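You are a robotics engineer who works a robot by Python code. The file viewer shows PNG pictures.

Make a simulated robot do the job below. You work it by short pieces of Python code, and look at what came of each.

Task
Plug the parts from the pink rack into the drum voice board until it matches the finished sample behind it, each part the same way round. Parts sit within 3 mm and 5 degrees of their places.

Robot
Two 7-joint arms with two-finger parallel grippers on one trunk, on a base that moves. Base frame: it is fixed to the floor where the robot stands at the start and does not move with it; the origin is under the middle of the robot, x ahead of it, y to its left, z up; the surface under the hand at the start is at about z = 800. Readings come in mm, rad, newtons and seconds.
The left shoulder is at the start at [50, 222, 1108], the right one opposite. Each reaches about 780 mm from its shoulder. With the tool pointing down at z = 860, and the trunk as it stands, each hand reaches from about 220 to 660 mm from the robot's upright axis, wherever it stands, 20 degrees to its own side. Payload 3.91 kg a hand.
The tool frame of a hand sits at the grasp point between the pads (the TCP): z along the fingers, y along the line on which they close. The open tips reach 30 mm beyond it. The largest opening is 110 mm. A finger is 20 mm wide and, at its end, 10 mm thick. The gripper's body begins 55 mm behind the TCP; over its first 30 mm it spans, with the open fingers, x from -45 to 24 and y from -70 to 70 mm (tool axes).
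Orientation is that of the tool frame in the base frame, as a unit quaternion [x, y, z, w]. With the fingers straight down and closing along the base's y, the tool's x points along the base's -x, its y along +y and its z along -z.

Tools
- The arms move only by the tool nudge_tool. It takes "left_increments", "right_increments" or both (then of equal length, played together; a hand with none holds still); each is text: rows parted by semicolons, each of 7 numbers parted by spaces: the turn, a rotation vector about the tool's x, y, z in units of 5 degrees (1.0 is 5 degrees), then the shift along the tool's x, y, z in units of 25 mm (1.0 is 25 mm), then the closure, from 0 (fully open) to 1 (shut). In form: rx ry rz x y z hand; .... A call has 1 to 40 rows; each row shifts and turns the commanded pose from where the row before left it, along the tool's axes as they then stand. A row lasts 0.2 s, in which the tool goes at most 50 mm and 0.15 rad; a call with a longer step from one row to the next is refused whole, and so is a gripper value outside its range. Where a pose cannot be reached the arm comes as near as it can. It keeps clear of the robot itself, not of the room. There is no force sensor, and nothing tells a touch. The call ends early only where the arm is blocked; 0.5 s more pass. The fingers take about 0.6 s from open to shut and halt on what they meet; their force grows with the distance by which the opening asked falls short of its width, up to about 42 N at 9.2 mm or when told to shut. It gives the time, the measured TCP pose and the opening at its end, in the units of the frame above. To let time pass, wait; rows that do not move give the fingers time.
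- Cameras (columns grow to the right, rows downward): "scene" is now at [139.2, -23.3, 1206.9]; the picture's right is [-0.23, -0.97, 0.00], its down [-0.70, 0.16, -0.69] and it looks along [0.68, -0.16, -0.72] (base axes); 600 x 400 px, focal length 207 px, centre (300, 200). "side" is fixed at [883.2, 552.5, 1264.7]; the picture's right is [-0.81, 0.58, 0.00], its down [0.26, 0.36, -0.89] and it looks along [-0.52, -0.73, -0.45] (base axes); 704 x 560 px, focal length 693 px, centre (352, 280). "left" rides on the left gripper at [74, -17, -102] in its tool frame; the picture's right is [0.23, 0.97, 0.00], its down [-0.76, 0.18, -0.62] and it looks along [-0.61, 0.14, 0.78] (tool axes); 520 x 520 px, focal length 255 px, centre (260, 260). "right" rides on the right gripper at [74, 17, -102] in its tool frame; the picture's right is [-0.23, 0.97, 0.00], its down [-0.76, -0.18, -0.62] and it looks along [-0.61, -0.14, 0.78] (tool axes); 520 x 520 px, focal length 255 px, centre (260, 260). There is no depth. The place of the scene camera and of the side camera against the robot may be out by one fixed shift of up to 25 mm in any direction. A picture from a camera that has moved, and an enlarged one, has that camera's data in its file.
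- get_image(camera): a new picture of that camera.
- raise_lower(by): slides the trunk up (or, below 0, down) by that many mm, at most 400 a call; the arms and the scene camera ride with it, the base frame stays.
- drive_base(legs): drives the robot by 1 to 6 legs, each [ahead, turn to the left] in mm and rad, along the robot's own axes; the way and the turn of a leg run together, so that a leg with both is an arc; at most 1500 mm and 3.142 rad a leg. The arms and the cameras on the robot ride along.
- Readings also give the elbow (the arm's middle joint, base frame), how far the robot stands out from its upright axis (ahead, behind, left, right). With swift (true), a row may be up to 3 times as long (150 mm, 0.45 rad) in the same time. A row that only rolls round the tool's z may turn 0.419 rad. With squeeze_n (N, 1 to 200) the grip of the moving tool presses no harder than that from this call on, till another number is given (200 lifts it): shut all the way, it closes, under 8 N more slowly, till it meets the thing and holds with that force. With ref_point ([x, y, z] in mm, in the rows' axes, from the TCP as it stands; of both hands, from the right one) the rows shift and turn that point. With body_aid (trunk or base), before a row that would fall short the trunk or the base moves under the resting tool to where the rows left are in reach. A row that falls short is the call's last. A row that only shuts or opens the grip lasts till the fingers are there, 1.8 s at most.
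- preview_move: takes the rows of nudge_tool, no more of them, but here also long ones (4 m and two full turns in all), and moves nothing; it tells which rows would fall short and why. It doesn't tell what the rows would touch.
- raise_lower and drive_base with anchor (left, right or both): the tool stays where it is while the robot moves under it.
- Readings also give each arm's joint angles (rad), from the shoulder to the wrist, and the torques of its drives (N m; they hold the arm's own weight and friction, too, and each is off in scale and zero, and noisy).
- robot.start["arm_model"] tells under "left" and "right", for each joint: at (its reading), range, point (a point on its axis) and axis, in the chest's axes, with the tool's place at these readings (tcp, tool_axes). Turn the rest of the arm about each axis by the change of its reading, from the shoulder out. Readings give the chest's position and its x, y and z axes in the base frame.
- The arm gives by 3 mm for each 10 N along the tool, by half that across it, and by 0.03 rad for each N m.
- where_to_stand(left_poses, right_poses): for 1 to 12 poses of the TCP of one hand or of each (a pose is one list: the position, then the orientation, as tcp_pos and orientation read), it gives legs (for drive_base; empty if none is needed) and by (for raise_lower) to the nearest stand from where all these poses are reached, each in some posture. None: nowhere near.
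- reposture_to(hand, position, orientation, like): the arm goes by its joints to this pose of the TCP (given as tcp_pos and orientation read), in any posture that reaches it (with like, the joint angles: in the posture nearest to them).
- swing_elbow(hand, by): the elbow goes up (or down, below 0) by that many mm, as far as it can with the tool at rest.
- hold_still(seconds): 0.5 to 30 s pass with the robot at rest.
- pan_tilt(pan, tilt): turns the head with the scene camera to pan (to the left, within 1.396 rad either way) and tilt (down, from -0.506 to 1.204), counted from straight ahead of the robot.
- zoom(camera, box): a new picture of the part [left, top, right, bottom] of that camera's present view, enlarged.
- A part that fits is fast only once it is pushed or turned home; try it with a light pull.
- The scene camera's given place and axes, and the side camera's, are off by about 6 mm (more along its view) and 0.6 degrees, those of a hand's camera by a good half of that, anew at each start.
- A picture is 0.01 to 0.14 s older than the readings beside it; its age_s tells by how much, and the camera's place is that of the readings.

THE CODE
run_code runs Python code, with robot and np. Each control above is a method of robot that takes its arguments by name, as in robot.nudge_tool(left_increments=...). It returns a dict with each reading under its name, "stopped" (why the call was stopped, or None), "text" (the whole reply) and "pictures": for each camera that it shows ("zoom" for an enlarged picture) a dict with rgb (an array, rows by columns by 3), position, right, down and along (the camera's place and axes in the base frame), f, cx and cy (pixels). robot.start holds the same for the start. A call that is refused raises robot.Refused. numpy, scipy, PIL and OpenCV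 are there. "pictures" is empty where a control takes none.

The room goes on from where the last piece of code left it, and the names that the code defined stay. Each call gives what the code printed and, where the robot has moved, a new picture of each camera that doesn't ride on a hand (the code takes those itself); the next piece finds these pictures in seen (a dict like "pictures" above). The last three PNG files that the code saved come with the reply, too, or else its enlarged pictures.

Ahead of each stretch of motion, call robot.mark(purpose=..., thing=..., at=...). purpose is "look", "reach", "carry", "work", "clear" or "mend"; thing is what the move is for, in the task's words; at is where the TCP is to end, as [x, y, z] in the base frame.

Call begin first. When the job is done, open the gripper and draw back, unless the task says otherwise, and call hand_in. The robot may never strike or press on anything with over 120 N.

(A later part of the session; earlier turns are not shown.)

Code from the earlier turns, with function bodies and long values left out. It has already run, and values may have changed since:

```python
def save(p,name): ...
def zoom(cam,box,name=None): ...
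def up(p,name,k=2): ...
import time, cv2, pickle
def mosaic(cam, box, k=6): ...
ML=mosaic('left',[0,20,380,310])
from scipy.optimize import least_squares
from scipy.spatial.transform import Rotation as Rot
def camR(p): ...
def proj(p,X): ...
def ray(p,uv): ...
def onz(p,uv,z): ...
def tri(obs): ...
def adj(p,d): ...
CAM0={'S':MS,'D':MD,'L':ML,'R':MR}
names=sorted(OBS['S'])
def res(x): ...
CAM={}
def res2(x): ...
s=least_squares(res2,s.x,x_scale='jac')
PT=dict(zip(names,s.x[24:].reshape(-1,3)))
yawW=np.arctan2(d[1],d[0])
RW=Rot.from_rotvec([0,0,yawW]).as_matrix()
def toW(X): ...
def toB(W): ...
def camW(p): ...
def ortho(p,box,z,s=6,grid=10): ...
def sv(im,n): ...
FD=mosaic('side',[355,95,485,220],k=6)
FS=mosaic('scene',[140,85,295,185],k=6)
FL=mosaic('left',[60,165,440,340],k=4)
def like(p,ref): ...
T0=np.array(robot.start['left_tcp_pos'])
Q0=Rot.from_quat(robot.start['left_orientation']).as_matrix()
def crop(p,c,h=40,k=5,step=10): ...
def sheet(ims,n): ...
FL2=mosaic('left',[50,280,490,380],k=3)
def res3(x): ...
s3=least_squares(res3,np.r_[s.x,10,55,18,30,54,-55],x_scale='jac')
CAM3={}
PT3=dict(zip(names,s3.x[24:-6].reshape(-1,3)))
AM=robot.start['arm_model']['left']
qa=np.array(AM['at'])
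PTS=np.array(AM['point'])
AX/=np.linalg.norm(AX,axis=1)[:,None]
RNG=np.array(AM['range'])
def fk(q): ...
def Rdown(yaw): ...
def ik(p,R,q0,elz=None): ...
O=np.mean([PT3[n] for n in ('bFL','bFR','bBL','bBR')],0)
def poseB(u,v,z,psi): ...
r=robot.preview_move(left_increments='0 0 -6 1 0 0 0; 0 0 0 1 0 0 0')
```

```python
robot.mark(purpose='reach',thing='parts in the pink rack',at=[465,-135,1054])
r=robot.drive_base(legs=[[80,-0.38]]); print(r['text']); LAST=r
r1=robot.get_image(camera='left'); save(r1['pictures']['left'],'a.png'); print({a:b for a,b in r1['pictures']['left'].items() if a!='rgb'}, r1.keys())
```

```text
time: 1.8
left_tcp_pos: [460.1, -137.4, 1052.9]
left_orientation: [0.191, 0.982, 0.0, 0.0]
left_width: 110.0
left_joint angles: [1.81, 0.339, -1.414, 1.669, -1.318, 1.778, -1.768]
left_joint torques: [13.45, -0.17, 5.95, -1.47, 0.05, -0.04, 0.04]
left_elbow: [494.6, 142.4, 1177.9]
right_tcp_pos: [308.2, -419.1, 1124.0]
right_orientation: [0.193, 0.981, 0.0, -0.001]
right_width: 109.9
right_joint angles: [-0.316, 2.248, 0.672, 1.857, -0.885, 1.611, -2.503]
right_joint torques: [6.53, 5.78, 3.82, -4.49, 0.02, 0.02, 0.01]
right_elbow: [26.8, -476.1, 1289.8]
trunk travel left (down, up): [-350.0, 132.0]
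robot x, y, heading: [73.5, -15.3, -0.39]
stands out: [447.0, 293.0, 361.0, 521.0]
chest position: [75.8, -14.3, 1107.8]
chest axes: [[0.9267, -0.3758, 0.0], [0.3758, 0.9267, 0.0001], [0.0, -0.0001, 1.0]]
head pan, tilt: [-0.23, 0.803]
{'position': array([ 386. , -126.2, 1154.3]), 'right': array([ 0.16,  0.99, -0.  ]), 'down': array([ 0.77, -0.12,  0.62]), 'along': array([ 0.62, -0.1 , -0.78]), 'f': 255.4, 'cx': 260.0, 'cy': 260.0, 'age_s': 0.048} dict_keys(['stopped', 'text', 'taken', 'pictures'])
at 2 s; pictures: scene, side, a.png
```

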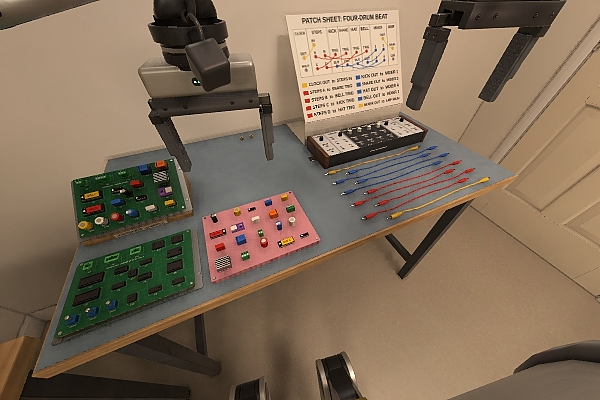

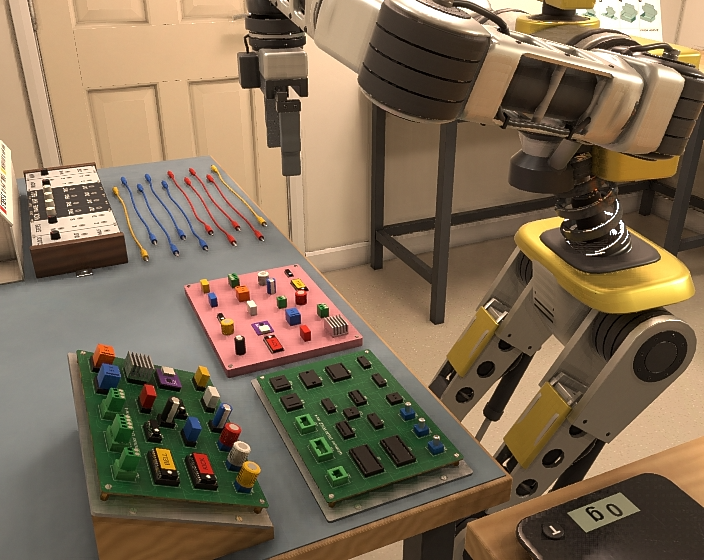

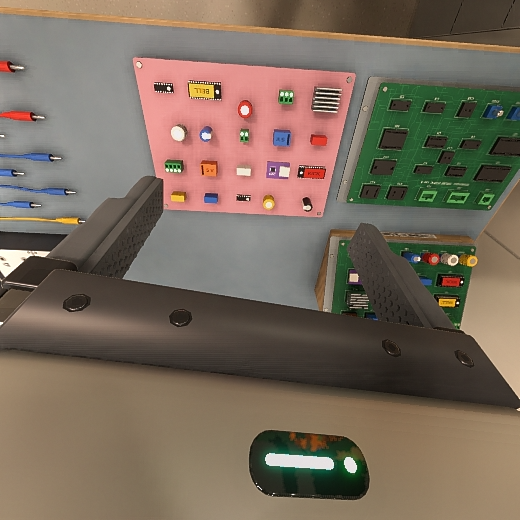

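```python
ML1=mosaic('left',[120,45,520,230]); 
Rtc=Q0.T@camR(CAM3['L']); ptc=(CAM3['L']['position']-T0)@Q0
def readpose(r): return np.array(r['left_tcp_pos']),Rot.from_quat(r['left_orientation']).as_matrix()
def setpose(p,pos,R):
    q=dict(p); q['position']=np.array(pos,float); q['right'],q['down'],q['along']=R.T; return q
T1,Q1=readpose(LAST)
c1=setpose(ML1,T1+Q1@ptc,Q1@Rtc)
ns=['rFL','rFR','rBL','rBR','bFR','bBR','bBL','bell','sa','sb','kick','kr','kw','ky','v20','v19']
pp=proj(c1,np.array([PT3[n] for n in ns]))
sv(sheet([crop(ML1,p,h=35,k=4) for p in pp],4),'a.png'); print(dict(zip(ns,pp.round(1).tolist())))
im=ML1['rgb'][:,:1600]; sv(im,'b.png')
```

```text
{'rFL': [1377.4, 222.2], 'rFR': [116.4, 131.4], 'rBL': [1194.3, 1021.0], 'rBR': [275.9, 973.1], 'bFR': [1590.1, 277.6], 'bBR': [1388.6, 937.0], 'bBL': [2215.3, 982.7], 'bell': [585.9, 293.3], 'sa': [294.8, 274.0], 'sb': [766.6, 935.9], 'kick': [1089.3, 777.0], 'kr': [749.9, 404.6], 'kw': [346.8, 545.0], 'ky': [893.9, 968.5], 'v20': [2281.5, 424.4], 'v19': [2432.3, 434.6]}
at 2 s; pictures: a.png, b.png
```

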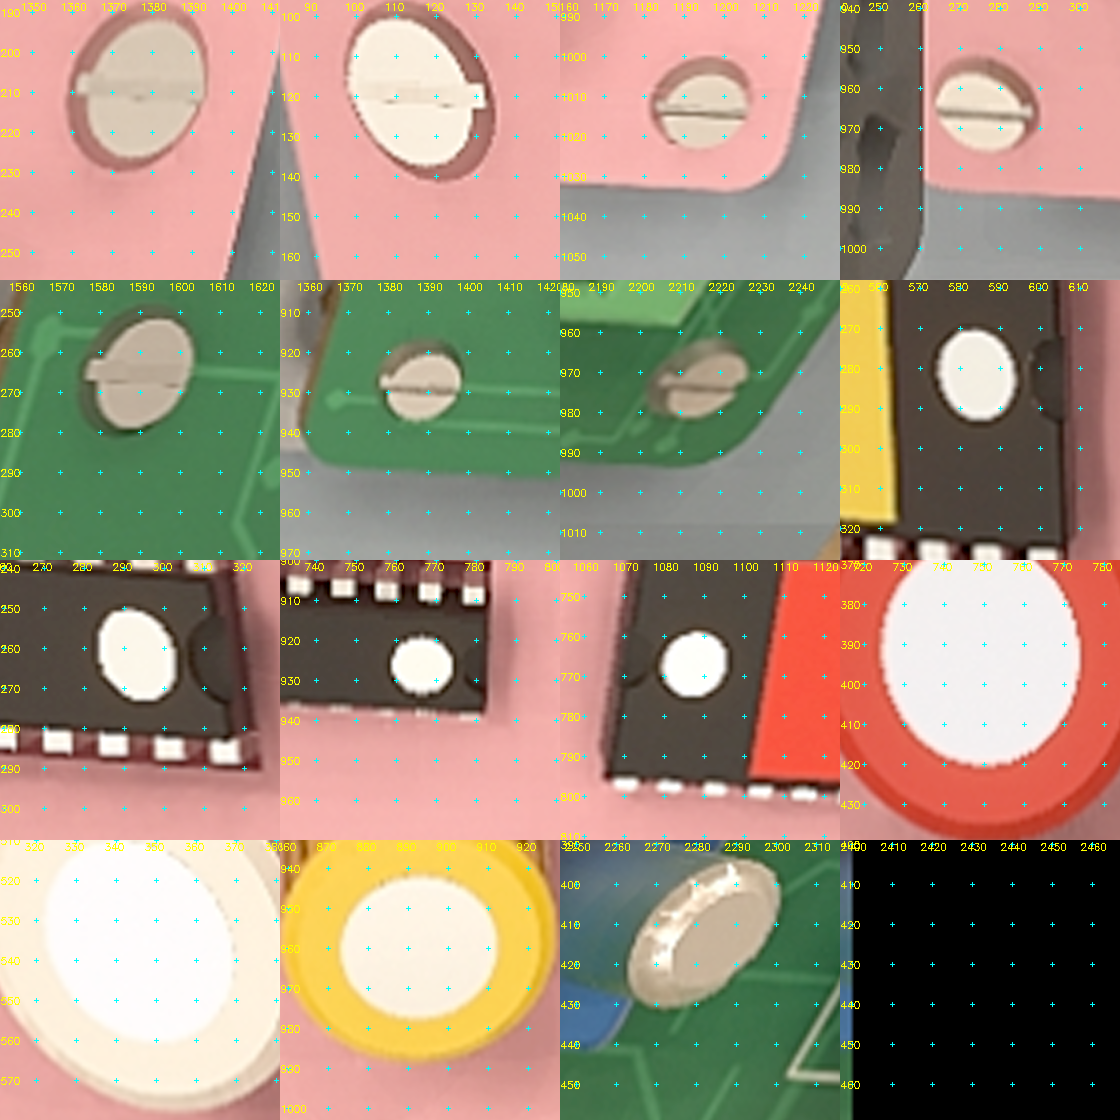

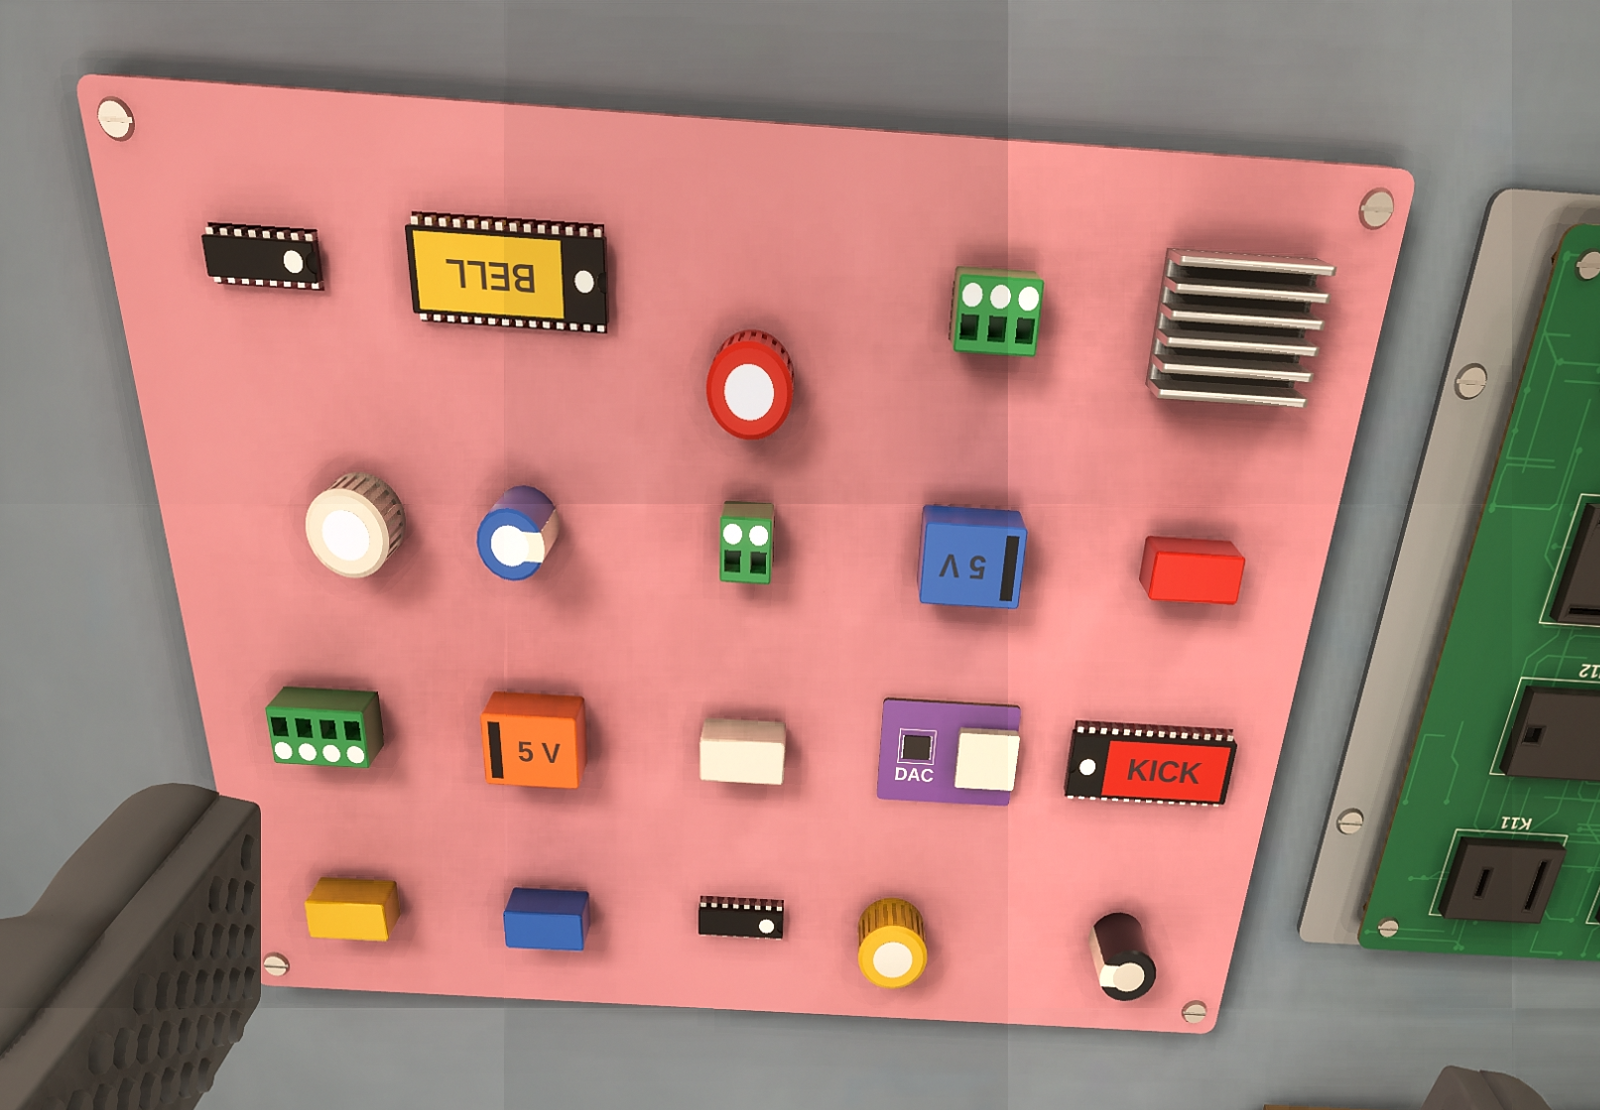

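```python
from scipy.ndimage import map_coordinates, gaussian_filter
OW1=np.array([519.07,89.36,0.])   # origin of the first fit, whose frame the model keeps
TYPE=dict(C6='box',C7='box',C8='box',C9='box',K10='relay',K11='relay',J13='t2',J14='t4',J15='t3',H12='sink',U1='dipL',U2='dipL',U3='dipS',U4='dipS',M5='dac',C16='ecap',C17='ecap',RV18='knob',RV19='knob',RV20='knob')
FLIP={'J14','K11','U2','C17','M5'}
RACK=dict(C17=(164.3,72.6),RV18=(218,73.2),U3=(253.6,72.6),C6=(298.2,72.6),C9=(342.8,72.6),U2=(164.3,30.9),M5=(208.9,30.9),C8=(253.6,30.9),K11=(298.2,30.9),J14=(342.8,30.9),
 C7=(164.3,-10.8),K10=(208.9,-10.8),J13=(253.6,-10.8),C16=(298.2,-10.8),RV19=(330.6,-9.9),H12=(164.3,-52.4),J15=(208.9,-52.4),RV20=(253.3,-38.1),U1=(298.2,-52.4),U4=(342.8,-52.4))
SOCK=dict(U1=(-73.5,17.9),U2=(-73.5,-15.7),U3=(-24.2,17.9),U4=(19.6,-15.7),C7=(19.6,17.9),C6=(-23.9,-15.7),C17=(-2.2,1.1),C16=(1.8,-51.5),C8=(39.4,-51.5),C9=(79.2,-51.5),H12=(73,17.9),M5=(73,-15.7),K10=(41.5,51.6),K11=(78.8,51.6),J13=(-83.4,51.6),J14=(-43,51.6),J15=(0,51.6),RV18=(-85.05,-51.5),RV19=(-56.4,-51.5),RV20=(-27.6,-51.5))
P={}
for n in TYPE:
    P['r.'+n+'.u'],P['r.'+n+'.v']=RACK[n]; P['s.'+n+'.u'],P['s.'+n+'.v']=SOCK[n]
for t,d in dict(box=(8.9,4.35,13.9),relay=(9.6,7.4,15.2),t2=(5,6,14),t3=(7.55,6,14),t4=(10.1,6,14),sink=(13.8,10.8,15.2),dipL=(17.3,6.7,4.9),dipS=(10,3.2,4.9),dac=(14.3,10.8,1.8),ecap=(6.2,3.5,20),knob=(7.9,4.4,16.1)).items():
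    P[t+'.a'],P[t+'.b'],P[t+'.h']=d
for t,d in dict(box=(10.4,4.5,5),relay=(11.3,8.9,5),t2=(7.5,7.5,8),t3=(10,7.5,8),t4=(12.5,7.5,8),sink=(13.8,9,5),dipL=(18.7,9.8,5),dipS=(11.3,5.9,5),dac=(13.8,10.7,5),ecap=(6.9,7,5),knob=(6,6,7)).items():
    P[t+'.sa'],P[t+'.sb'],P[t+'.sh']=d
P.update({'zr':816.2,'zb':818.0,'mar':1.35,'dipL.dot':-14.,'dipS.dot':-6.,'dot.r':1.7,'dac.cu':7.9,'dac.ca':6.4,'dac.cb':6.,'dac.ch':6.8,'lab.u':2.9,'lab.a':13.,'lab.b':5.9,
 'rack.u':253.6,'rack.v':9.9,'rack.a':117.,'rack.b':86.,'scr.a':112.,'scr.b':81.1,'scr.r':2.9,'scr.h':1.0,'tdot.v':-2.9,'tdot.r':1.8,'tp':5.05,'bar.u':-7.1,'bar.a':1.25,'bar.b':5.9})
class Geo:
    def __init__(s): s.X=[];s.T=[];s.N1=[];s.N2=[];s.kind=[];s.own=[];s.boxes=[]
    def seg(s,A,B,n,n1,n2,own,kind=0,trim=0.12):
        A=np.array(A,float);B=np.array(B,float); t=np.linspace(trim,1-trim,n)[:,None]
        s.add(A+t*(B-A),np.tile((B-A)/np.linalg.norm(B-A),(n,1)),n1,n2,own,kind)
    def add(s,X,T,n1,n2,own,kind):
        n=len(X); s.X.append(X); s.T.append(T); s.N1.append(np.broadcast_to(np.array(n1,float),(n,3))); s.N2.append(np.broadcast_to(np.array(n2,float),(n,3))); s.kind+=[kind]*n; s.own+=[own]*n
    def circ(s,c,r,n,own,side=False):
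        a=np.arange(n)*2*np.pi/n; e=np.stack([np.cos(a),np.sin(a),0*a],1)
        s.add(np.array(c)+r*e,np.stack([-e[:,1],e[:,0],0*a],1),e if side else (0,0,1),e if side else (0,0,1),own,0)
    def rect(s,c,a,b,n,own,kind=0,which='uv'):
        u,v,z=c; up=(0,0,1)
        for g in (-1,1):
            if 'u' in which: s.seg((u-a,v+g*b,z),(u+a,v+g*b,z),n,up,up,own,kind)
            if 'v' in which: s.seg((u+g*a,v-b,z),(u+g*a,v+b,z),n,up,up,own,kind)
    def box(s,u,v,a,b,z0,z1,n,own,top='uv',vert=True,bot=True):
        s.boxes.append((u,v,a,b,z0,z1,own)); up=(0,0,1)
        for g in (-1,1):
            if 'u' in top: s.seg((u-a,v+g*b,z1),(u+a,v+g*b,z1),n,up,(0,g,0),own)
            if 'v' in top: s.seg((u+g*a,v-b,z1),(u+g*a,v+b,z1),n,up,(g,0,0),own)
            if bot:
                s.seg((u-a,v+g*b,z0),(u+a,v+g*b,z0),n,(0,g,0),(0,g,0),own); s.seg((u+g*a,v-b,z0),(u+g*a,v+b,z0),n,(g,0,0),(g,0,0),own)
            if vert:
                for h in (-1,1): s.seg((u+g*a,v+h*b,z0),(u+g*a,v+h*b,z1),n,(g,0,0),(0,h,0),own)
    def done(s):
        for a in ('X','T','N1','N2'): setattr(s,a,np.vstack(getattr(s,a)))
        s.kind=np.array(s.kind); s.own=np.array(s.own); return s
def addpart(G,P,n,u,v,z,g=1,N=8):
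    t=TYPE[n]; a,b,h=P[t+'.a'],P[t+'.b'],P[t+'.h']; o='p.'+n
    if t in('box','relay','t2','t3','t4'):
        G.box(u,v,a,b,z,z+h,N,o)
        if t=='relay': G.rect((u+g*P['bar.u'],v,z+h),P['bar.a'],P['bar.b'],N,o,which='v')
        if t[0]=='t':
            k=int(t[1])
            for i in range(k): G.circ((u+(i-(k-1)/2)*P['tp'],v+g*P['tdot.v'],z+h),P['tdot.r'],N,o)
    elif t=='sink':
        G.box(u,v,a,b,z,z+h,N,o,top='u')
    elif t in('dipL','dipS'):
        G.box(u,v,a,b,z+1,z+h,N,o,top='v',vert=False,bot=False); G.circ((u+g*P[t+'.dot'],v,z+h),P['dot.r'],2*N,o)
        if t=='dipL': G.rect((u+g*P['lab.u'],v,z+h),P['lab.a'],P['lab.b'],N,o)
    elif t=='dac':
        G.box(u,v,a,b,z,z+h,N,o,vert=False,bot=False); G.box(u+g*P['dac.cu'],v,P['dac.ca'],P['dac.cb'],z+h,z+P['dac.ch'],N,o,vert=False,bot=False)
    else:
        G.boxes.append((u,v,a,a,z,z+h,o)); G.circ((u,v,z+h),b,3*N,o); G.circ((u,v,z),a,3*N,o,side=True)
def build(P,inrack,onboard=(),N=8):
    G=Geo()
    for n in inrack: addpart(G,P,n,P['r.'+n+'.u'],P['r.'+n+'.v'],P['zr'],-1 if n in FLIP else 1,N)
    G.rect((P['rack.u'],P['rack.v'],P['zr']),P['rack.a'],P['rack.b'],30,'rack')
    for i in(-1,1):
        for j in(-1,1): G.circ((P['rack.u']+i*P['scr.a'],P['rack.v']+j*P['scr.b'],P['zr']+P['scr.h']),P['scr.r'],16,'rack')
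    for n,t in TYPE.items():
        u,v=P['s.'+n+'.u'],P['s.'+n+'.v']; a,b,h=P[t+'.sa'],P[t+'.sb'],P[t+'.sh']
        G.box(u,v,a,b,P['zb'],P['zb']+h,N//2+1,'s.'+n,vert=False)
        G.rect((u,v,P['zb']),a+P['mar'],b+P['mar'],N,'o.'+n,kind=1)
        if t=='knob': G.boxes.append((u,v,3,3,P['zb']+h,834.3,'shaft'))
        if n in onboard:
            G2=Geo(); addpart(G2,P,n,u,v,P['zb']+h,1,2); G.boxes+=G2.boxes
    return G.done()
def hitbox(c,X,lo,hi):
    d=X-c
    with np.errstate(divide='ignore',invalid='ignore'):
        t1=(lo-c)/d;t2=(hi-c)/d
    tn=np.minimum(t1,t2).max(1);tf=np.maximum(t1,t2).min(1)
    return (tn<tf)&(tn<1)&(tf>0)
def handboxes(w,m=0.7):
    B=[((-25,-70,-95),(25.5,70,-54.5)),((-45,-100,-180),(35,100,-78))]
    for g in(-1,1):
        for (y1,z0,z1,x) in((10.3,-60,30.3,10),(15.5,-60,4,11),(19,-60,-20,13)):
            ys=sorted([g*(w/2-m),g*(w/2+y1+m)]); B.append(((-x-m,ys[0],z0),(x+m,ys[1],z1+m)))
    return B
def visible(p,G,hand=None,extra=()):
    c=p['position']; V=c-G.X; V/=np.linalg.norm(V,axis=1)[:,None]
    ok=((G.N1*V).sum(1)>0.08)|((G.N2*V).sum(1)>0.08)
    ok&=(G.X-c)@camR(p)[:,2]>20
    uv=proj(p,G.X); H,Wd=p['rgb'].shape[:2]; ok&=(uv[:,0]>12)&(uv[:,0]<Wd-12)&(uv[:,1]>12)&(uv[:,1]<H-12)
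    for (u,v,a,b,z0,z1,own) in list(G.boxes)+list(extra):
        idx=np.where(ok)[0]; same=G.own[idx]==own
        m=0.45
        h1=hitbox(c,G.X[idx],np.array([u-a-m,v-b-m,z0+.05]),np.array([u+a+m,v+b+m,z1+m]))&~same
        if own[:2]=='s.': h1&=~((G.own[idx]==('o.'+own[2:]))&False)
        h2=hitbox(c,G.X[idx],np.array([u-a+.2,v-b+.2,z0+.2]),np.array([u+a-.2,v+b-.2,z1-.2]))&same&(own=='p.M5')
        ok[idx[h1|h2]]=False
    if hand is not None:
        T,Q,w=hand; ct=(c-T)@Q; Xt=(G.X-T)@Q
        for lo,hi in handboxes(w): ok&=~hitbox(ct,Xt,np.array(lo,float),np.array(hi,float))
    return ok,uv
def prep(p):
    if 'sm' not in p: p['sm']=gaussian_filter((p['rgb']/255.).astype(np.float32)**0.7,(0.8,0.8,0))
    return p['sm']
def detect(p,G,ok,uv,rng_mm,minpx=3):
    idx=np.where(ok)[0]; im=prep(p); X=G.X[idx]; u0=uv[idx]
    t=proj(p,X+0.1*G.T[idx])-u0; t/=np.linalg.norm(t,axis=1)[:,None]+1e-9; n=np.stack([-t[:,1],t[:,0]],1)
    sc=p['f']/np.median((X-p['position'])@camR(p)[:,2]); R=max(minpx,rng_mm*sc); S=np.arange(-np.ceil(R)-3,np.ceil(R)+3.01,0.5)
    prof=0
    for a in(-1.5,0,1.5):
        q=u0[:,None]+S[None,:,None]*n[:,None]+a*t[:,None]-.5
        prof=prof+np.stack([map_coordinates(im[...,c],[q[...,1],q[...,0]],order=1,mode='nearest') for c in range(3)],-1)/3
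    g=np.zeros(prof.shape[:2]); g[:,2:-2]=np.linalg.norm(prof[:,4:]-prof[:,:-4],axis=2)
    r=prof[...,0]; rd=np.zeros_like(g); k=6; rd[:,k:-k]=r[:,k:-k]-np.maximum(r[:,2*k:],r[:,:-2*k])*.5-(r[:,2*k:]+r[:,:-2*k])*.25
    g=np.where(G.kind[idx,None]==1,rd,g); w=g*np.exp(-0.5*(S/(R*0.9))**2)[None]; w[:,np.abs(S)>R]=0
    pk=np.zeros_like(w,bool); pk[:,1:-1]=(g[:,1:-1]>=g[:,2:])&(g[:,1:-1]>g[:,:-2]); w[~pk]=0
    j=w.argmax(1).clip(1,len(S)-2); I=np.arange(len(j)); y0,y1,y2=g[I,j-1],g[I,j],g[I,j+1]
    off=S[j]+0.25*(y0-y2)/np.minimum(y0-2*y1+y2,-1e-6); good=(w[I,j]>0.045)
    return idx[good],(u0+off[:,None]*n)[good],n[good],sc
def overlay(p,G,ok,box=None,k=1,col=(0,255,255)):
    im=p['rgb']; uv=proj(p,G.X[ok])
    if box is None: box=(0,0,im.shape[1],im.shape[0])
    x0,y0,x1,y1=[int(b) for b in box]
    im=cv2.warpAffine(im,np.array([[k,0,-x0*k+(k-1)/2],[0,k,-y0*k+(k-1)/2]],float),(int((x1-x0)*k),int((y1-y0)*k)),flags=cv2.INTER_CUBIC)
    for q in uv: cv2.circle(im,tuple(np.round(((q-(x0,y0))*k-.5)*16).astype(int).tolist()),16,col,-1,cv2.LINE_AA,4)
    return im
# new view, placed by its picked points in the first fit's frame
O1=dict(rFL=(1378.5,209),rFR=(113.5,117.5),rBL=(1194.5,1013.5),rBR=(275.5,966),bFR=(1590.5,265),bBR=(1388.5,929),bBL=(2216,973.5),bell=(584.3,281.7),sa=(293.3,261.6),sb=(766.8,926.3),kick=(1087.5,767),kr=(749,392.5),kw=(345.5,535),ky=(892.7,959.6))
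sl=least_squares(lambda d:np.concatenate([proj(adj(c1,d),PT[n])[0]-O1[n] for n in O1]),np.zeros(6),x_scale='jac'); print(np.abs(sl.fun).max())
CAM['L1']=adj(c1,sl.x)
OW=OW1.copy(); CW={c:camW(CAM[c]) for c in CAM}
print('baseline model',np.linalg.norm(CW['L1']['position']-CW['L']['position']),'read',np.linalg.norm(c1['position']-CAM3['L']['position']),np.linalg.norm(ML1['position']-ML['position']))
def handof(p,w,ptc=ptc,Rtc=Rtc):
    Q=camR(p)@Rtc.T; return (p['position']-Q@ptc,Q,w)
HAND={'L':handof(CW['L'],110),'L1':handof(CW['L1'],110),'S':None,'D':None}
HAND['R']=(toW(robot.start['right_tcp_pos']),RW.T@Rot.from_quat(robot.start['right_orientation']).as_matrix(),104)
G=build(P,list(TYPE))
ok,uv=visible(CW['L1'],G,HAND['L1']); sv(overlay(CW['L1'],G,ok,(50,50,1450,1060)),'a.png')
ok,uv=visible(CW['D'],G); sv(overlay(CW['D'],G,ok,(760,380,1640,1020),1.6),'b.png')
```

```text
1.4580301903822601
baseline model 151.51326150175268 read 151.10295609190965 151.16524071359794
at 2 s; pictures: a.png, b.png
```

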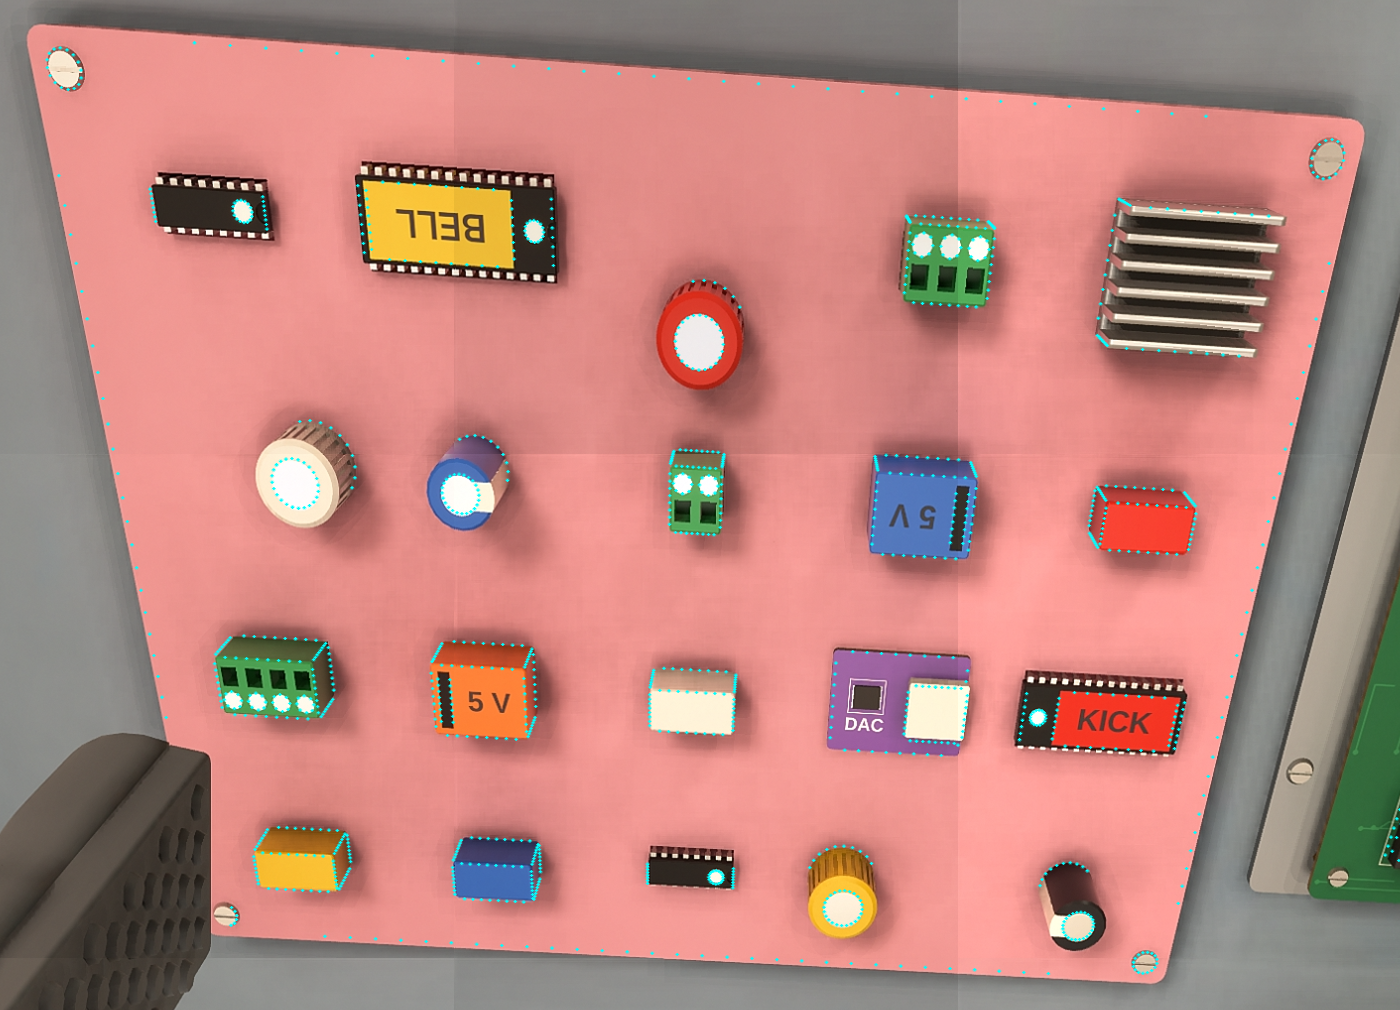

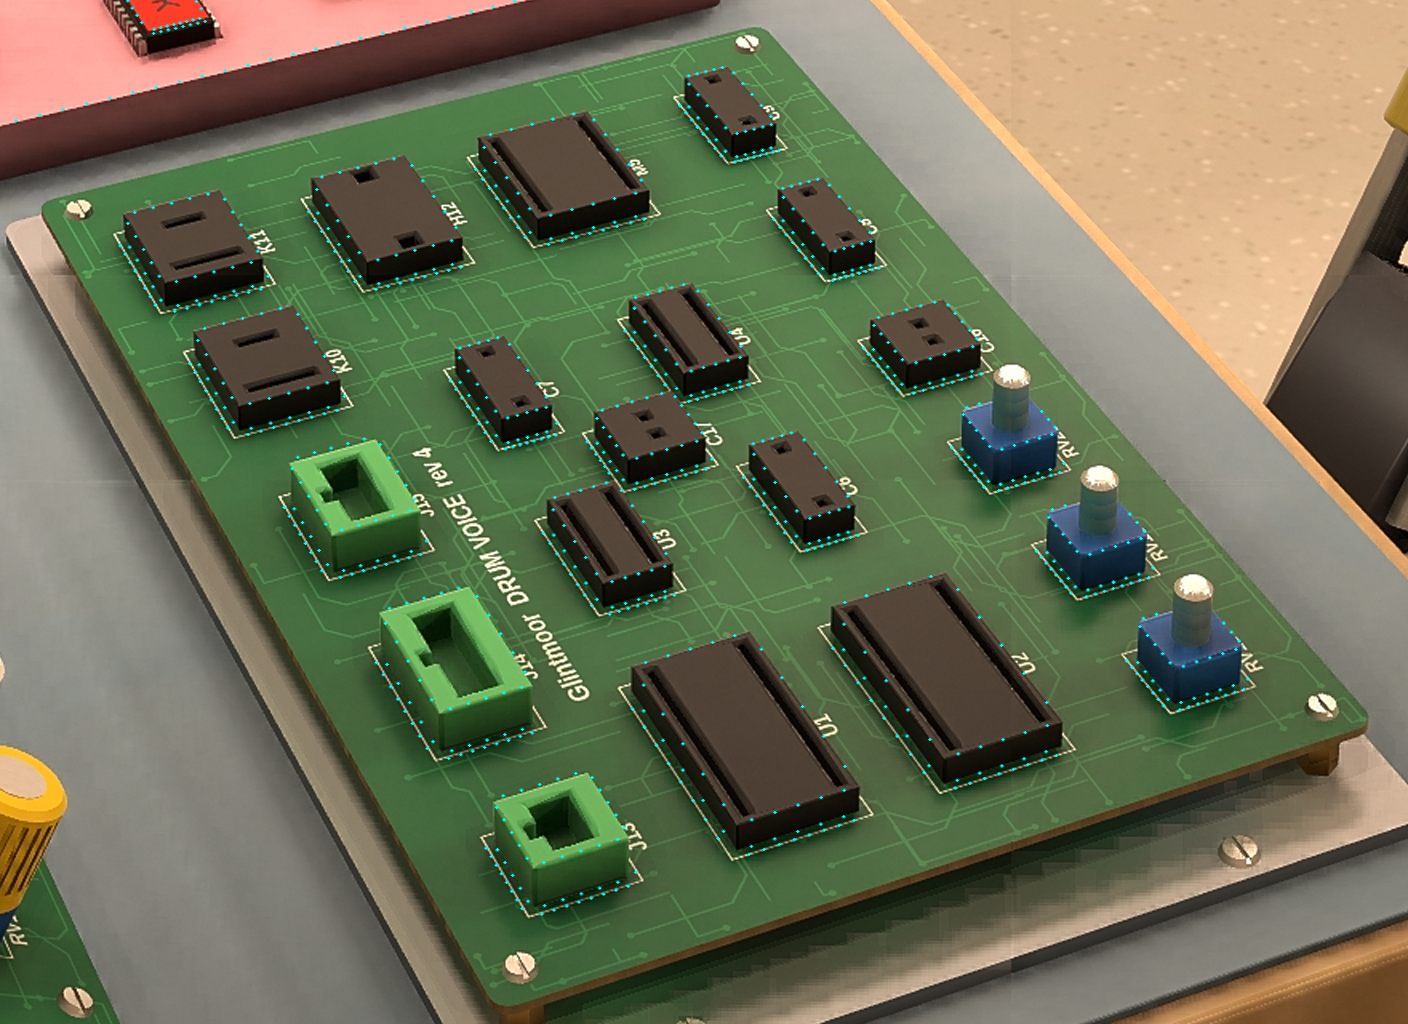

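```python
P['rack.a']=118.;P['rack.b']=87.;P['zb']=817.8;P['mar']=1.4
def camjac(p,X,n):
    u0=proj(p,X); J=np.zeros((len(X),6))
    for i in range(6):
        d=np.zeros(6); e=1e-2 if i<3 else 1e-5; d[i]=e
        J[:,i]=((proj(adj(p,d),X)-u0)*n).sum(1)/e
    JX=np.stack([((proj(p,X+1e-2*np.eye(3)[i])-u0)*n).sum(1)/1e-2 for i in range(3)],1)
    return u0,J,JX
def globalfit(P,views,iters=(1.0,0.8,0.6,0.5,0.5,0.5),fixed=('zb',),fixcam=()):
    # views: list of dict(p,hand,inrack,onboard)
    keys=[k for k in P if k not in fixed]; P0=dict(P); cache={}
    for v in views:
        key=(tuple(v['inrack']),tuple(v['onboard']))
        if key not in cache:
            G=build(P,*key); D=np.zeros((len(keys),)+G.X.shape,np.float32)
            for i,k in enumerate(keys):
                Pk=dict(P); Pk[k]+=0.1; D[i]=(build(Pk,*key).X-G.X)/0.1
            cache[key]=D
    nk=len(keys); nv=len(views)
    for rng in iters:
        H=np.zeros((nk+6*nv,)*2); b=np.zeros(nk+6*nv); st=[]
        for j,v in enumerate(views):
            key=(tuple(v['inrack']),tuple(v['onboard'])); G=build(P,*key); p=v['p']
            ok,uv=visible(p,G,v['hand'],v.get('extra',())); idx,q,n,sc=detect(p,G,ok,uv,rng,2.5)
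            u0,Jc,JX=camjac(p,G.X[idx],n); r=((q-u0)*n).sum(1)
            Jp=np.einsum('ni,kni->nk',JX,cache[key][:,idx]); sg=max(0.5,0.12*sc)
            w=1/(1+(r/sg)**2)/sg**2; J=np.hstack([Jp,Jc]); I=np.r_[np.arange(nk),nk+6*j+np.arange(6)]
            H[np.ix_(I,I)]+=J.T@(J*w[:,None]); b[I]+=J.T@(w*r); st.append((len(r),round(float(np.median(np.abs(r))/sc),3)))
        for i,k in enumerate(keys):
            wt=1/0.3**2 if k[:2]=='s.' else 1/1.0**2
            H[i,i]+=wt; b[i]+=wt*(P0[k]-P[k])
        H[nk:,nk:]+=np.diag(np.tile([1e-2]*3+[1e2]*3,nv))
        d=np.linalg.solve(H,b); P=dict(P)
        for i,k in enumerate(keys): P[k]+=d[i]
        for j,v in enumerate(views): v['p']=adj(v['p'],d[nk+6*j:nk+6*j+6])
    print(st); return P
for c in CW: prep(CW[c])
VIEWS=[dict(name=c,p=CW[c],hand=HAND[c],inrack=list(TYPE),onboard=[]) for c in ('S','D','L','R','L1')]
P=globalfit(P,VIEWS)
for n in TYPE: print(n,'rack %.2f %.2f  sock %.2f %.2f'%(P['r.'+n+'.u'],P['r.'+n+'.v'],P['s.'+n+'.u'],P['s.'+n+'.v']))
print({k:round(float(v),2) for k,v in P.items() if k[:2] not in('r.','s.')})
for v in VIEWS: print(v['name'],v['p']['position']-CW[v['name']]['position'])
```

```text
[(2210, 0.093), (2251, 0.069), (2047, 0.052), (1608, 0.053), (2131, 0.043)]
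C6 rack 298.05 72.48  sock -23.93 -15.78
C7 rack 164.25 -10.75  sock 19.65 17.93
C8 rack 253.53 30.83  sock 39.47 -51.47
C9 rack 342.67 72.48  sock 79.11 -51.48
K10 rack 208.89 -10.83  sock 41.44 51.63
K11 rack 298.06 30.80  sock 79.09 51.62
J13 rack 253.43 -10.82  sock -83.40 51.63
J14 rack 342.58 30.85  sock -42.79 51.62
J15 rack 208.87 -52.45  sock -0.18 51.61
H12 rack 164.28 -52.43  sock 73.15 17.93
U1 rack 298.11 -52.39  sock -73.47 17.91
U2 rack 164.18 30.83  sock -73.46 -15.79
U3 rack 253.38 72.51  sock -23.97 17.91
U4 rack 342.58 -52.37  sock 19.62 -15.77
M5 rack 208.87 30.85  sock 73.17 -15.74
C16 rack 298.04 -10.76  sock 1.81 -51.47
C17 rack 164.26 72.49  sock -2.14 1.06
RV18 rack 217.94 73.66  sock -85.31 -51.47
RV19 rack 330.39 -9.62  sock -56.60 -51.49
RV20 rack 253.20 -38.22  sock -27.87 -51.48
{'box.a': 8.73, 'box.b': 4.26, 'box.h': 13.58, 'relay.a': 9.73, 'relay.b': 7.28, 'relay.h': 14.74, 't2.a': 4.94, 't2.b': 5.84, 't2.h': 13.63, 't3.a': 7.39, 't3.b': 5.85, 't3.h': 13.81, 't4.a': 9.99, 't4.b': 5.77, 't4.h': 13.76, 'sink.a': 13.89, 'sink.b': 10.86, 'sink.h': 14.67, 'dipL.a': 17.57, 'dipL.b': 6.7, 'dipL.h': 4.55, 'dipS.a': 9.85, 'dipS.b': 3.2, 'dipS.h': 4.45, 'dac.a': 14.89, 'dac.b': 10.88, 'dac.h': 1.48, 'ecap.a': 6.13, 'ecap.b': 3.58, 'ecap.h': 20.81, 'knob.a': 7.92, 'knob.b': 4.47, 'knob.h': 15.97, 'box.sa': 10.35, 'box.sb': 4.4, 'box.sh': 4.91, 'relay.sa': 11.35, 'relay.sb': 8.88, 'relay.sh': 4.9, 't2.sa': 7.47, 't2.sb': 7.44, 't2.sh': 7.22, 't3.sa': 9.93, 't3.sb': 7.43, 't3.sh': 7.24, 't4.sa': 12.48, 't4.sb': 7.44, 't4.sh': 7.23, 'sink.sa': 13.83, 'sink.sb': 8.89, 'sink.sh': 4.91, 'dipL.sa': 18.76, 'dipL.sb': 9.88, 'dipL.sh': 4.66, 'dipS.sa': 11.26, 'dipS.sb': 5.92, 'dipS.sh': 4.68, 'dac.sa': 13.83, 'dac.sb': 10.67, 'dac.sh': 4.72, 'ecap.sa': 6.89, 'ecap.sb':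 6.88, 'ecap.sh': 4.92, 'knob.sa': 5.92, 'knob.sb': 5.93, 'knob.sh': 6.9, 'zr': 816.23, 'zb': 817.8, 'mar': 1.5, 'dipL.dot': -14.05, 'dipS.dot': -5.95, 'dot.r': 1.7, 'dac.cu': 8.41, 'dac.ca': 6.49, 'dac.cb': 5.98, 'dac.ch': 5.09, 'lab.u': 3.15, 'lab.a': 13.18, 'lab.b': 6.0, 'rack.u': 253.44, 'rack.v': 10.01, 'rack.a': 117.94, 'rack.b': 87.22, 'scr.a': 111.85, 'scr.b': 80.91, 'scr.r': 2.87, 'scr.h': 0.38, 'tdot.v': -2.92, 'tdot.r': 1.77, 'tp': 5.04, 'bar.u': -7.2, 'bar.a': 1.21, 'bar.b': 5.9}
S [ 0.73 -0.39 -1.28]
D [ 0.    1.16 -0.1 ]
L [ 0.54  0.08 -0.5 ]
R [-0.12 -0.29 -0.88]
L1 [-0.23 -0.73 -0.32]
at 2 s; pictures: none, as the robot has not moved
```

```python
KS=1.0092; ZB=814.0
def resc(X): X=np.array(X,float); return np.r_[X[:2]*KS,(X[2]-817.8)*KS+ZB]
P={k:(v*KS if k not in('zr','zb') else (v-817.8)*KS+ZB) for k,v in P.items()}
for v in VIEWS:
    v['p']=dict(v['p']); v['p']['position']=resc(v['p']['position'])
    if v['hand'] is not None and v['name']!='R': v['hand']=handof(v['p'],110)
CW={v['name']:v['p'] for v in VIEWS}
OW=np.array([525.7,89.3,0.])
for c,(T,Q) in (('L',(T0,Q0)),('L1',(T1,Q1))):
    h=handof(CW[c],110); print(c,h[0],toW(T),np.degrees(Rot.from_matrix(h[1]@(RW.T@Q).T).as_rotvec()))
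def RD(psi): return Rdown(np.radians(psi))
def yawof(Q): return np.degrees(np.arctan2(Q[1,0],Q[0,0]))
def ss(t): t=np.clip(t,0,1); return t*t*(3-2*t)
# commanded pose, in the work frame (position, yaw in degrees, unwrapped); tilt stays zero
h=handof(CW['L1'],110); CMD=np.r_[h[0],yawof(h[1])]; GRIP=0.0; print(CMD)
def gv(w): return float(np.clip(1-w/110,0,1))
def rows_of(path):
    c=CMD.copy(); out=[]
    for p in path:
        d=RD(c[3]).T@(np.array(p[:3])-c[:3]); out.append('0 0 %.5f %.5f %.5f %.5f %.4f'%(-(p[3]-c[3])/5,*(d/25),p[4])); c=np.array(p[:4],float)
    return '; '.join(out),c
LOG=[]
def play(path,preview=False,**kw):
    global CMD,GRIP,LAST
    txt,c=rows_of(path)
    if preview: return robot.preview_move(left_increments=txt)['text']
    r=robot.nudge_tool(left_increments=txt,**kw); CMD=c; GRIP=path[-1][4]; LAST=r
    T,Q=readpose(r); LOG.append((CMD.copy(),r))
    print('t',r['time'],'rows',len(path),'stopped',r['stopped'],'cmd',CMD,'read-cmd',toW(T)-CMD[:3],'w',r['left_width'],'q',np.array(r['left_joint angles']))
    return r
def arc(E,g_end=None,zc=905.,zsafe=888.,g_start=None,S=None,vmax=42.):
    S=CMD.copy() if S is None else np.array(S,float); E=np.array(E,float)
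    g0=GRIP if g_start is None else g_start; g1=g0 if g_end is None else g_end
    D=np.linalg.norm(E[:2]-S[:2]); n2=max(3,1.5*D/vmax,1.25*abs(E[3]-S[3])/8.3)
    n1,n3=3.,4.; tt=np.linspace(0,1,101)
    a=n1*tt[np.argmax(S[2]+(zc-S[2])*ss(tt)>=zsafe)]; b=n3*tt[np.argmax(E[2]+(zc-E[2])*ss(tt)>=zsafe)]
    N=int(np.ceil(a+n2+b)); N=max(N,int(n1+n3)); out=[]
    def trap(x,e=0.2):
        x=np.clip(x,0,1); return (x*x/(2*e) if x<e else (1-e-(1-x)**2/(2*e) if x>1-e else x-e/2))/(1-e)
    for t in range(1,N+1):
        x=(t-a)/(N-a-b); z=S[2]+(zc-S[2])*ss(t/n1)-(zc-E[2])*ss((t-(N-n3))/n3)
        out.append([*(S[:2]+(E[:2]-S[:2])*ss(x)),z,S[3]+(E[3]-S[3])*trap(x),g0 if x<=0.1 else g1])
    return out
def line(E,n,g=None,S=None):
    S=CMD.copy() if S is None else np.array(S,float); g=GRIP if g is None else g
    return [[*(S+(np.array(E,float)-S)*ss(t/n)),g] for t in range(1,n+1)]
def tiles(cam,xs,ys,w):
    k=520/w; F=255.4*k; l,t=xs[0],ys[0]; out=np.zeros((int(round((ys[-1]+w-t)*k)),int(round((xs[-1]+w-l)*k)),3),np.uint8)
    for y in ys:
        for x in xs:
            p=zoom(cam,[x,y,x+w,y+w]); out[int(round((y-t)*k)):int(round((y-t)*k))+520,int(round((x-l)*k)):int(round((x-l)*k))+520]=p['rgb']
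    return dict(rgb=out,f=F,cx=(260-l)*k,cy=(260-t)*k,position=p['position'],right=p['right'],down=p['down'],along=p['along'],seam=520)
n='C9'; E=[P['r.C9.u'],P['r.C9.v'],P['zr']+P['box.h']+36,0]
N=16; path=[]
for t in range(1,N+1):
    x=t/N; e=0.2; xx=np.clip(t/(N-1),0,1); tr=(xx*xx/(2*e) if xx<e else (1-e-(1-xx)**2/(2*e) if xx>1-e else xx-e/2))/(1-e)
    path.append([*(CMD[:2]+(np.array(E[:2])-CMD[:2])*ss(t/(N-3))),CMD[2]+(E[2]-CMD[2])*ss(x),CMD[3]+(E[3]-CMD[3])*tr,gv(110-94*ss(t/10))])
print(np.array(path)); print(play(path,preview=True))
```

```text
L [  82.56 -107.7  1053.98] [  82.59 -107.68 1054.1 ] [-0.07 -0.02 -0.  ]
L1 [ 235.29  -15.54 1054.01] [ 235.38  -17.04 1052.9 ] [ 0.04  0.01 -0.03]
[ 235.29  -15.54 1054.01 -100.05]
[[ 237.16  -14.05 1051.86  -98.66    0.02]
 [ 242.34   -9.89 1045.77  -94.49    0.09]
 [ 250.24   -3.55 1036.3   -87.54    0.18]
 [ 260.25    4.48 1024.03  -79.2     0.3 ]
 [ 271.77   13.72 1009.51  -70.87    0.43]
 [ 284.19   23.7   993.3   -62.53    0.55]
 [ 296.92   33.91  975.96  -54.19    0.67]
 [ 309.35   43.88  958.07  -45.86    0.77]
 [ 320.87   53.12  940.17  -37.52    0.83]
 [ 330.88   61.16  922.84  -29.18    0.85]
 [ 338.78   67.49  906.63  -20.84    0.85]
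 [ 343.96   71.65  892.1   -12.51    0.85]
 [ 345.82   73.15  879.83   -5.56    0.85]
 [ 345.82   73.15  870.37   -1.39    0.85]
 [ 345.82   73.15  864.28    0.      0.85]
 [ 345.82   73.15  862.12    0.      0.85]]
every row is in reach
at 2 s; pictures: scene, side
```

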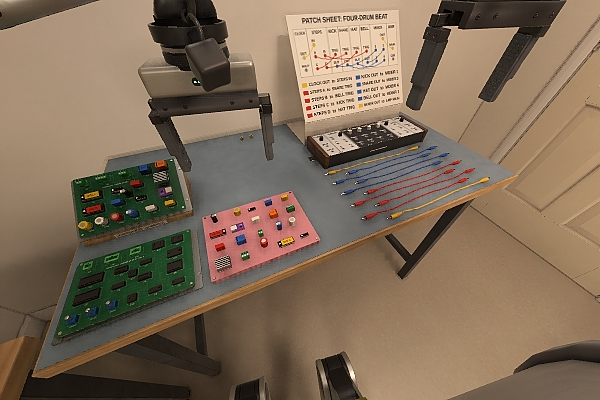

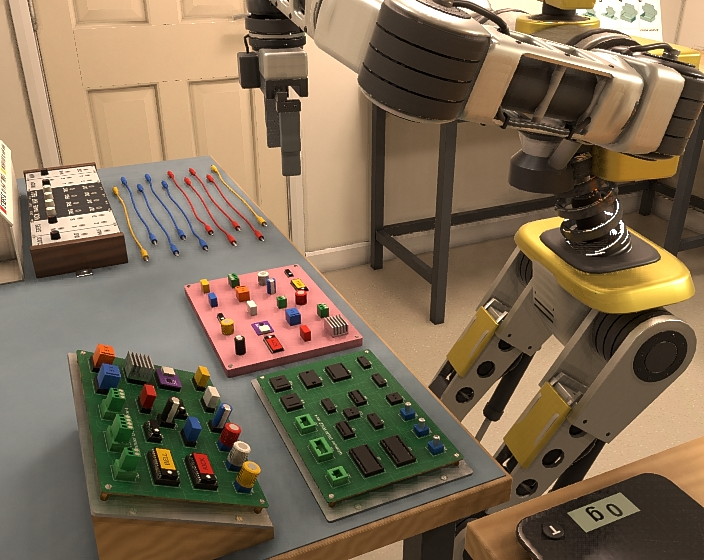

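```python
robot.mark(purpose='reach',thing='yellow capacitor (C9)',at=list(toB([E[0],E[1],846.9])))
r=play(path)
INRACK=list(TYPE); ONBOARD=[]
def snap():
    return tiles('left',[0,104,208,312,416],[0,104,208],104)
def gridsearch(p,G,hand,rad=4.,extra=()):
    ok,uv=visible(p,G,hand,extra); X=G.X[ok]; im=prep(p)
    g=sum(np.hypot(cv2.Sobel(im[...,c],cv2.CV_32F,1,0),cv2.Sobel(im[...,c],cv2.CV_32F,0,1)) for c in range(3)); g=gaussian_filter(np.minimum(g,1.0),2.5)
    best=(-1,None)
    for dz in(-2,-1,0,1,2):
      for du in np.arange(-rad,rad+.01,.5):
        for dv in np.arange(-rad,rad+.01,.5):
            q=proj(p,X-[du,dv,dz])-.5; sc=map_coordinates(g,[q[:,1],q[:,0]],order=0).sum()
            if sc>best[0]: best=(sc,np.array([du,dv,dz]))
    q=dict(p); q['position']=p['position']+best[1]; return q
def locate(p,T,Q,w,held=None,extra=(),grid=4.,skip=()):
    G=build(P,[n for n in INRACK if n!=held and n not in skip],[n for n in ONBOARD if n!=held],N=10); prep(p)
    p=setpose(p,T+Q@ptc,Q@Rtc); R0=camR(p)
    if grid: p=gridsearch(p,G,handof(p,w,ptc,Rtc),grid,extra)
    for rng in(1.5,1.0,0.7,0.5,0.4,0.4):
        ok,uv=visible(p,G,handof(p,w,ptc,Rtc),extra)
        sm=p.get('seam')
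        if sm: ok&=(np.abs((uv+sm/2)%sm-sm/2)>6).all(1)
        idx,q,n,sc=detect(p,G,ok,uv,rng,2.5)
        for it in range(3):
            u0,J,JX=camjac(p,G.X[idx],n); r=((q-u0)*n).sum(1); sg=max(0.1,rng*0.25)*sc; wt=1/(1+(r/sg)**2)/sg**2
            H=J.T@(J*wt[:,None]); b=J.T@(wt*r); H[3:,3:]+=np.eye(3)/0.004**2; b[3:]+=Rot.from_matrix(camR(p).T@R0).as_rotvec()/0.004**2; H[:3,:3]+=np.eye(3)*.05
            p=adj(p,np.linalg.solve(H,b))
    T,Q,_=handof(p,w,ptc,Rtc); p['T'],p['Q'],p['w'],p['G'],p['ok']=T,Q,w,G,ok
    C=np.linalg.inv(H); tilt=np.degrees(Rot.from_matrix(Q@RD(yawof(Q)).T).as_rotvec())[:2]
    p['tip']=T+30*Q[:,2]; p['err']=np.r_[p['tip']+[0,0,30]-CMD[:3],(yawof(Q)-CMD[3]+180)%360-180]
    print('  located n=%d med=%.3f sd'%(len(r),np.median(np.abs(r))/sc),np.sqrt(np.diag(C))[:3],'tip',p['tip'],'tilt',tilt,'err',p['err'])
    return p
def here(held=None,extra=(),skip=()):
    T,Q=readpose(LAST); return locate(snap(),toW(T),RW.T@Q,LAST['left_width'],held,extra,skip=skip)
def drawhand(im,p,box,k):
    for g in(-1,1):
        pts=np.array([[-9.8,g*p['w']/2,15],[-9.8,g*p['w']/2,30],[9.8,g*p['w']/2,30],[9.8,g*p['w']/2,15]])@p['Q'].T+p['T']
        cv2.polylines(im,[np.round(((proj(p,pts)-box[:2])*k-.5)*16).astype(np.int32)],False,(255,0,0),1,cv2.LINE_AA,4)
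def show(p,name='a.png',h=330,k=1.6):
    c=proj(p,p['tip'])[0]; box=np.array([c[0]-h*1.2,c[1]-h,c[0]+h*1.2,c[1]+h*.8]).astype(int)
    im=overlay(p,p['G'],p['ok'],box,k); drawhand(im,p,box,k); sv(im,name); return im
h1=here(); show(h1); sv(overlay(h1,h1['G'],h1['ok'],None,0.6),'b.png')
```

```text
t 5.3 rows 16 stopped None cmd [345.82  73.15 862.12   0.  ] read-cmd [ 0.99 -1.18 -0.92] w 16.1 q [ 1.51 -0.11 -1.69  0.91 -1.55  1.45 -0.38]
  located n=440 med=0.049 sd [0.07 0.09 0.06] tip [346.6   72.63 831.12] tilt [-0.25  0.02] err [ 0.77 -0.52 -1.   -0.25]
at 5 s; pictures: scene, side, a.png, b.png
```

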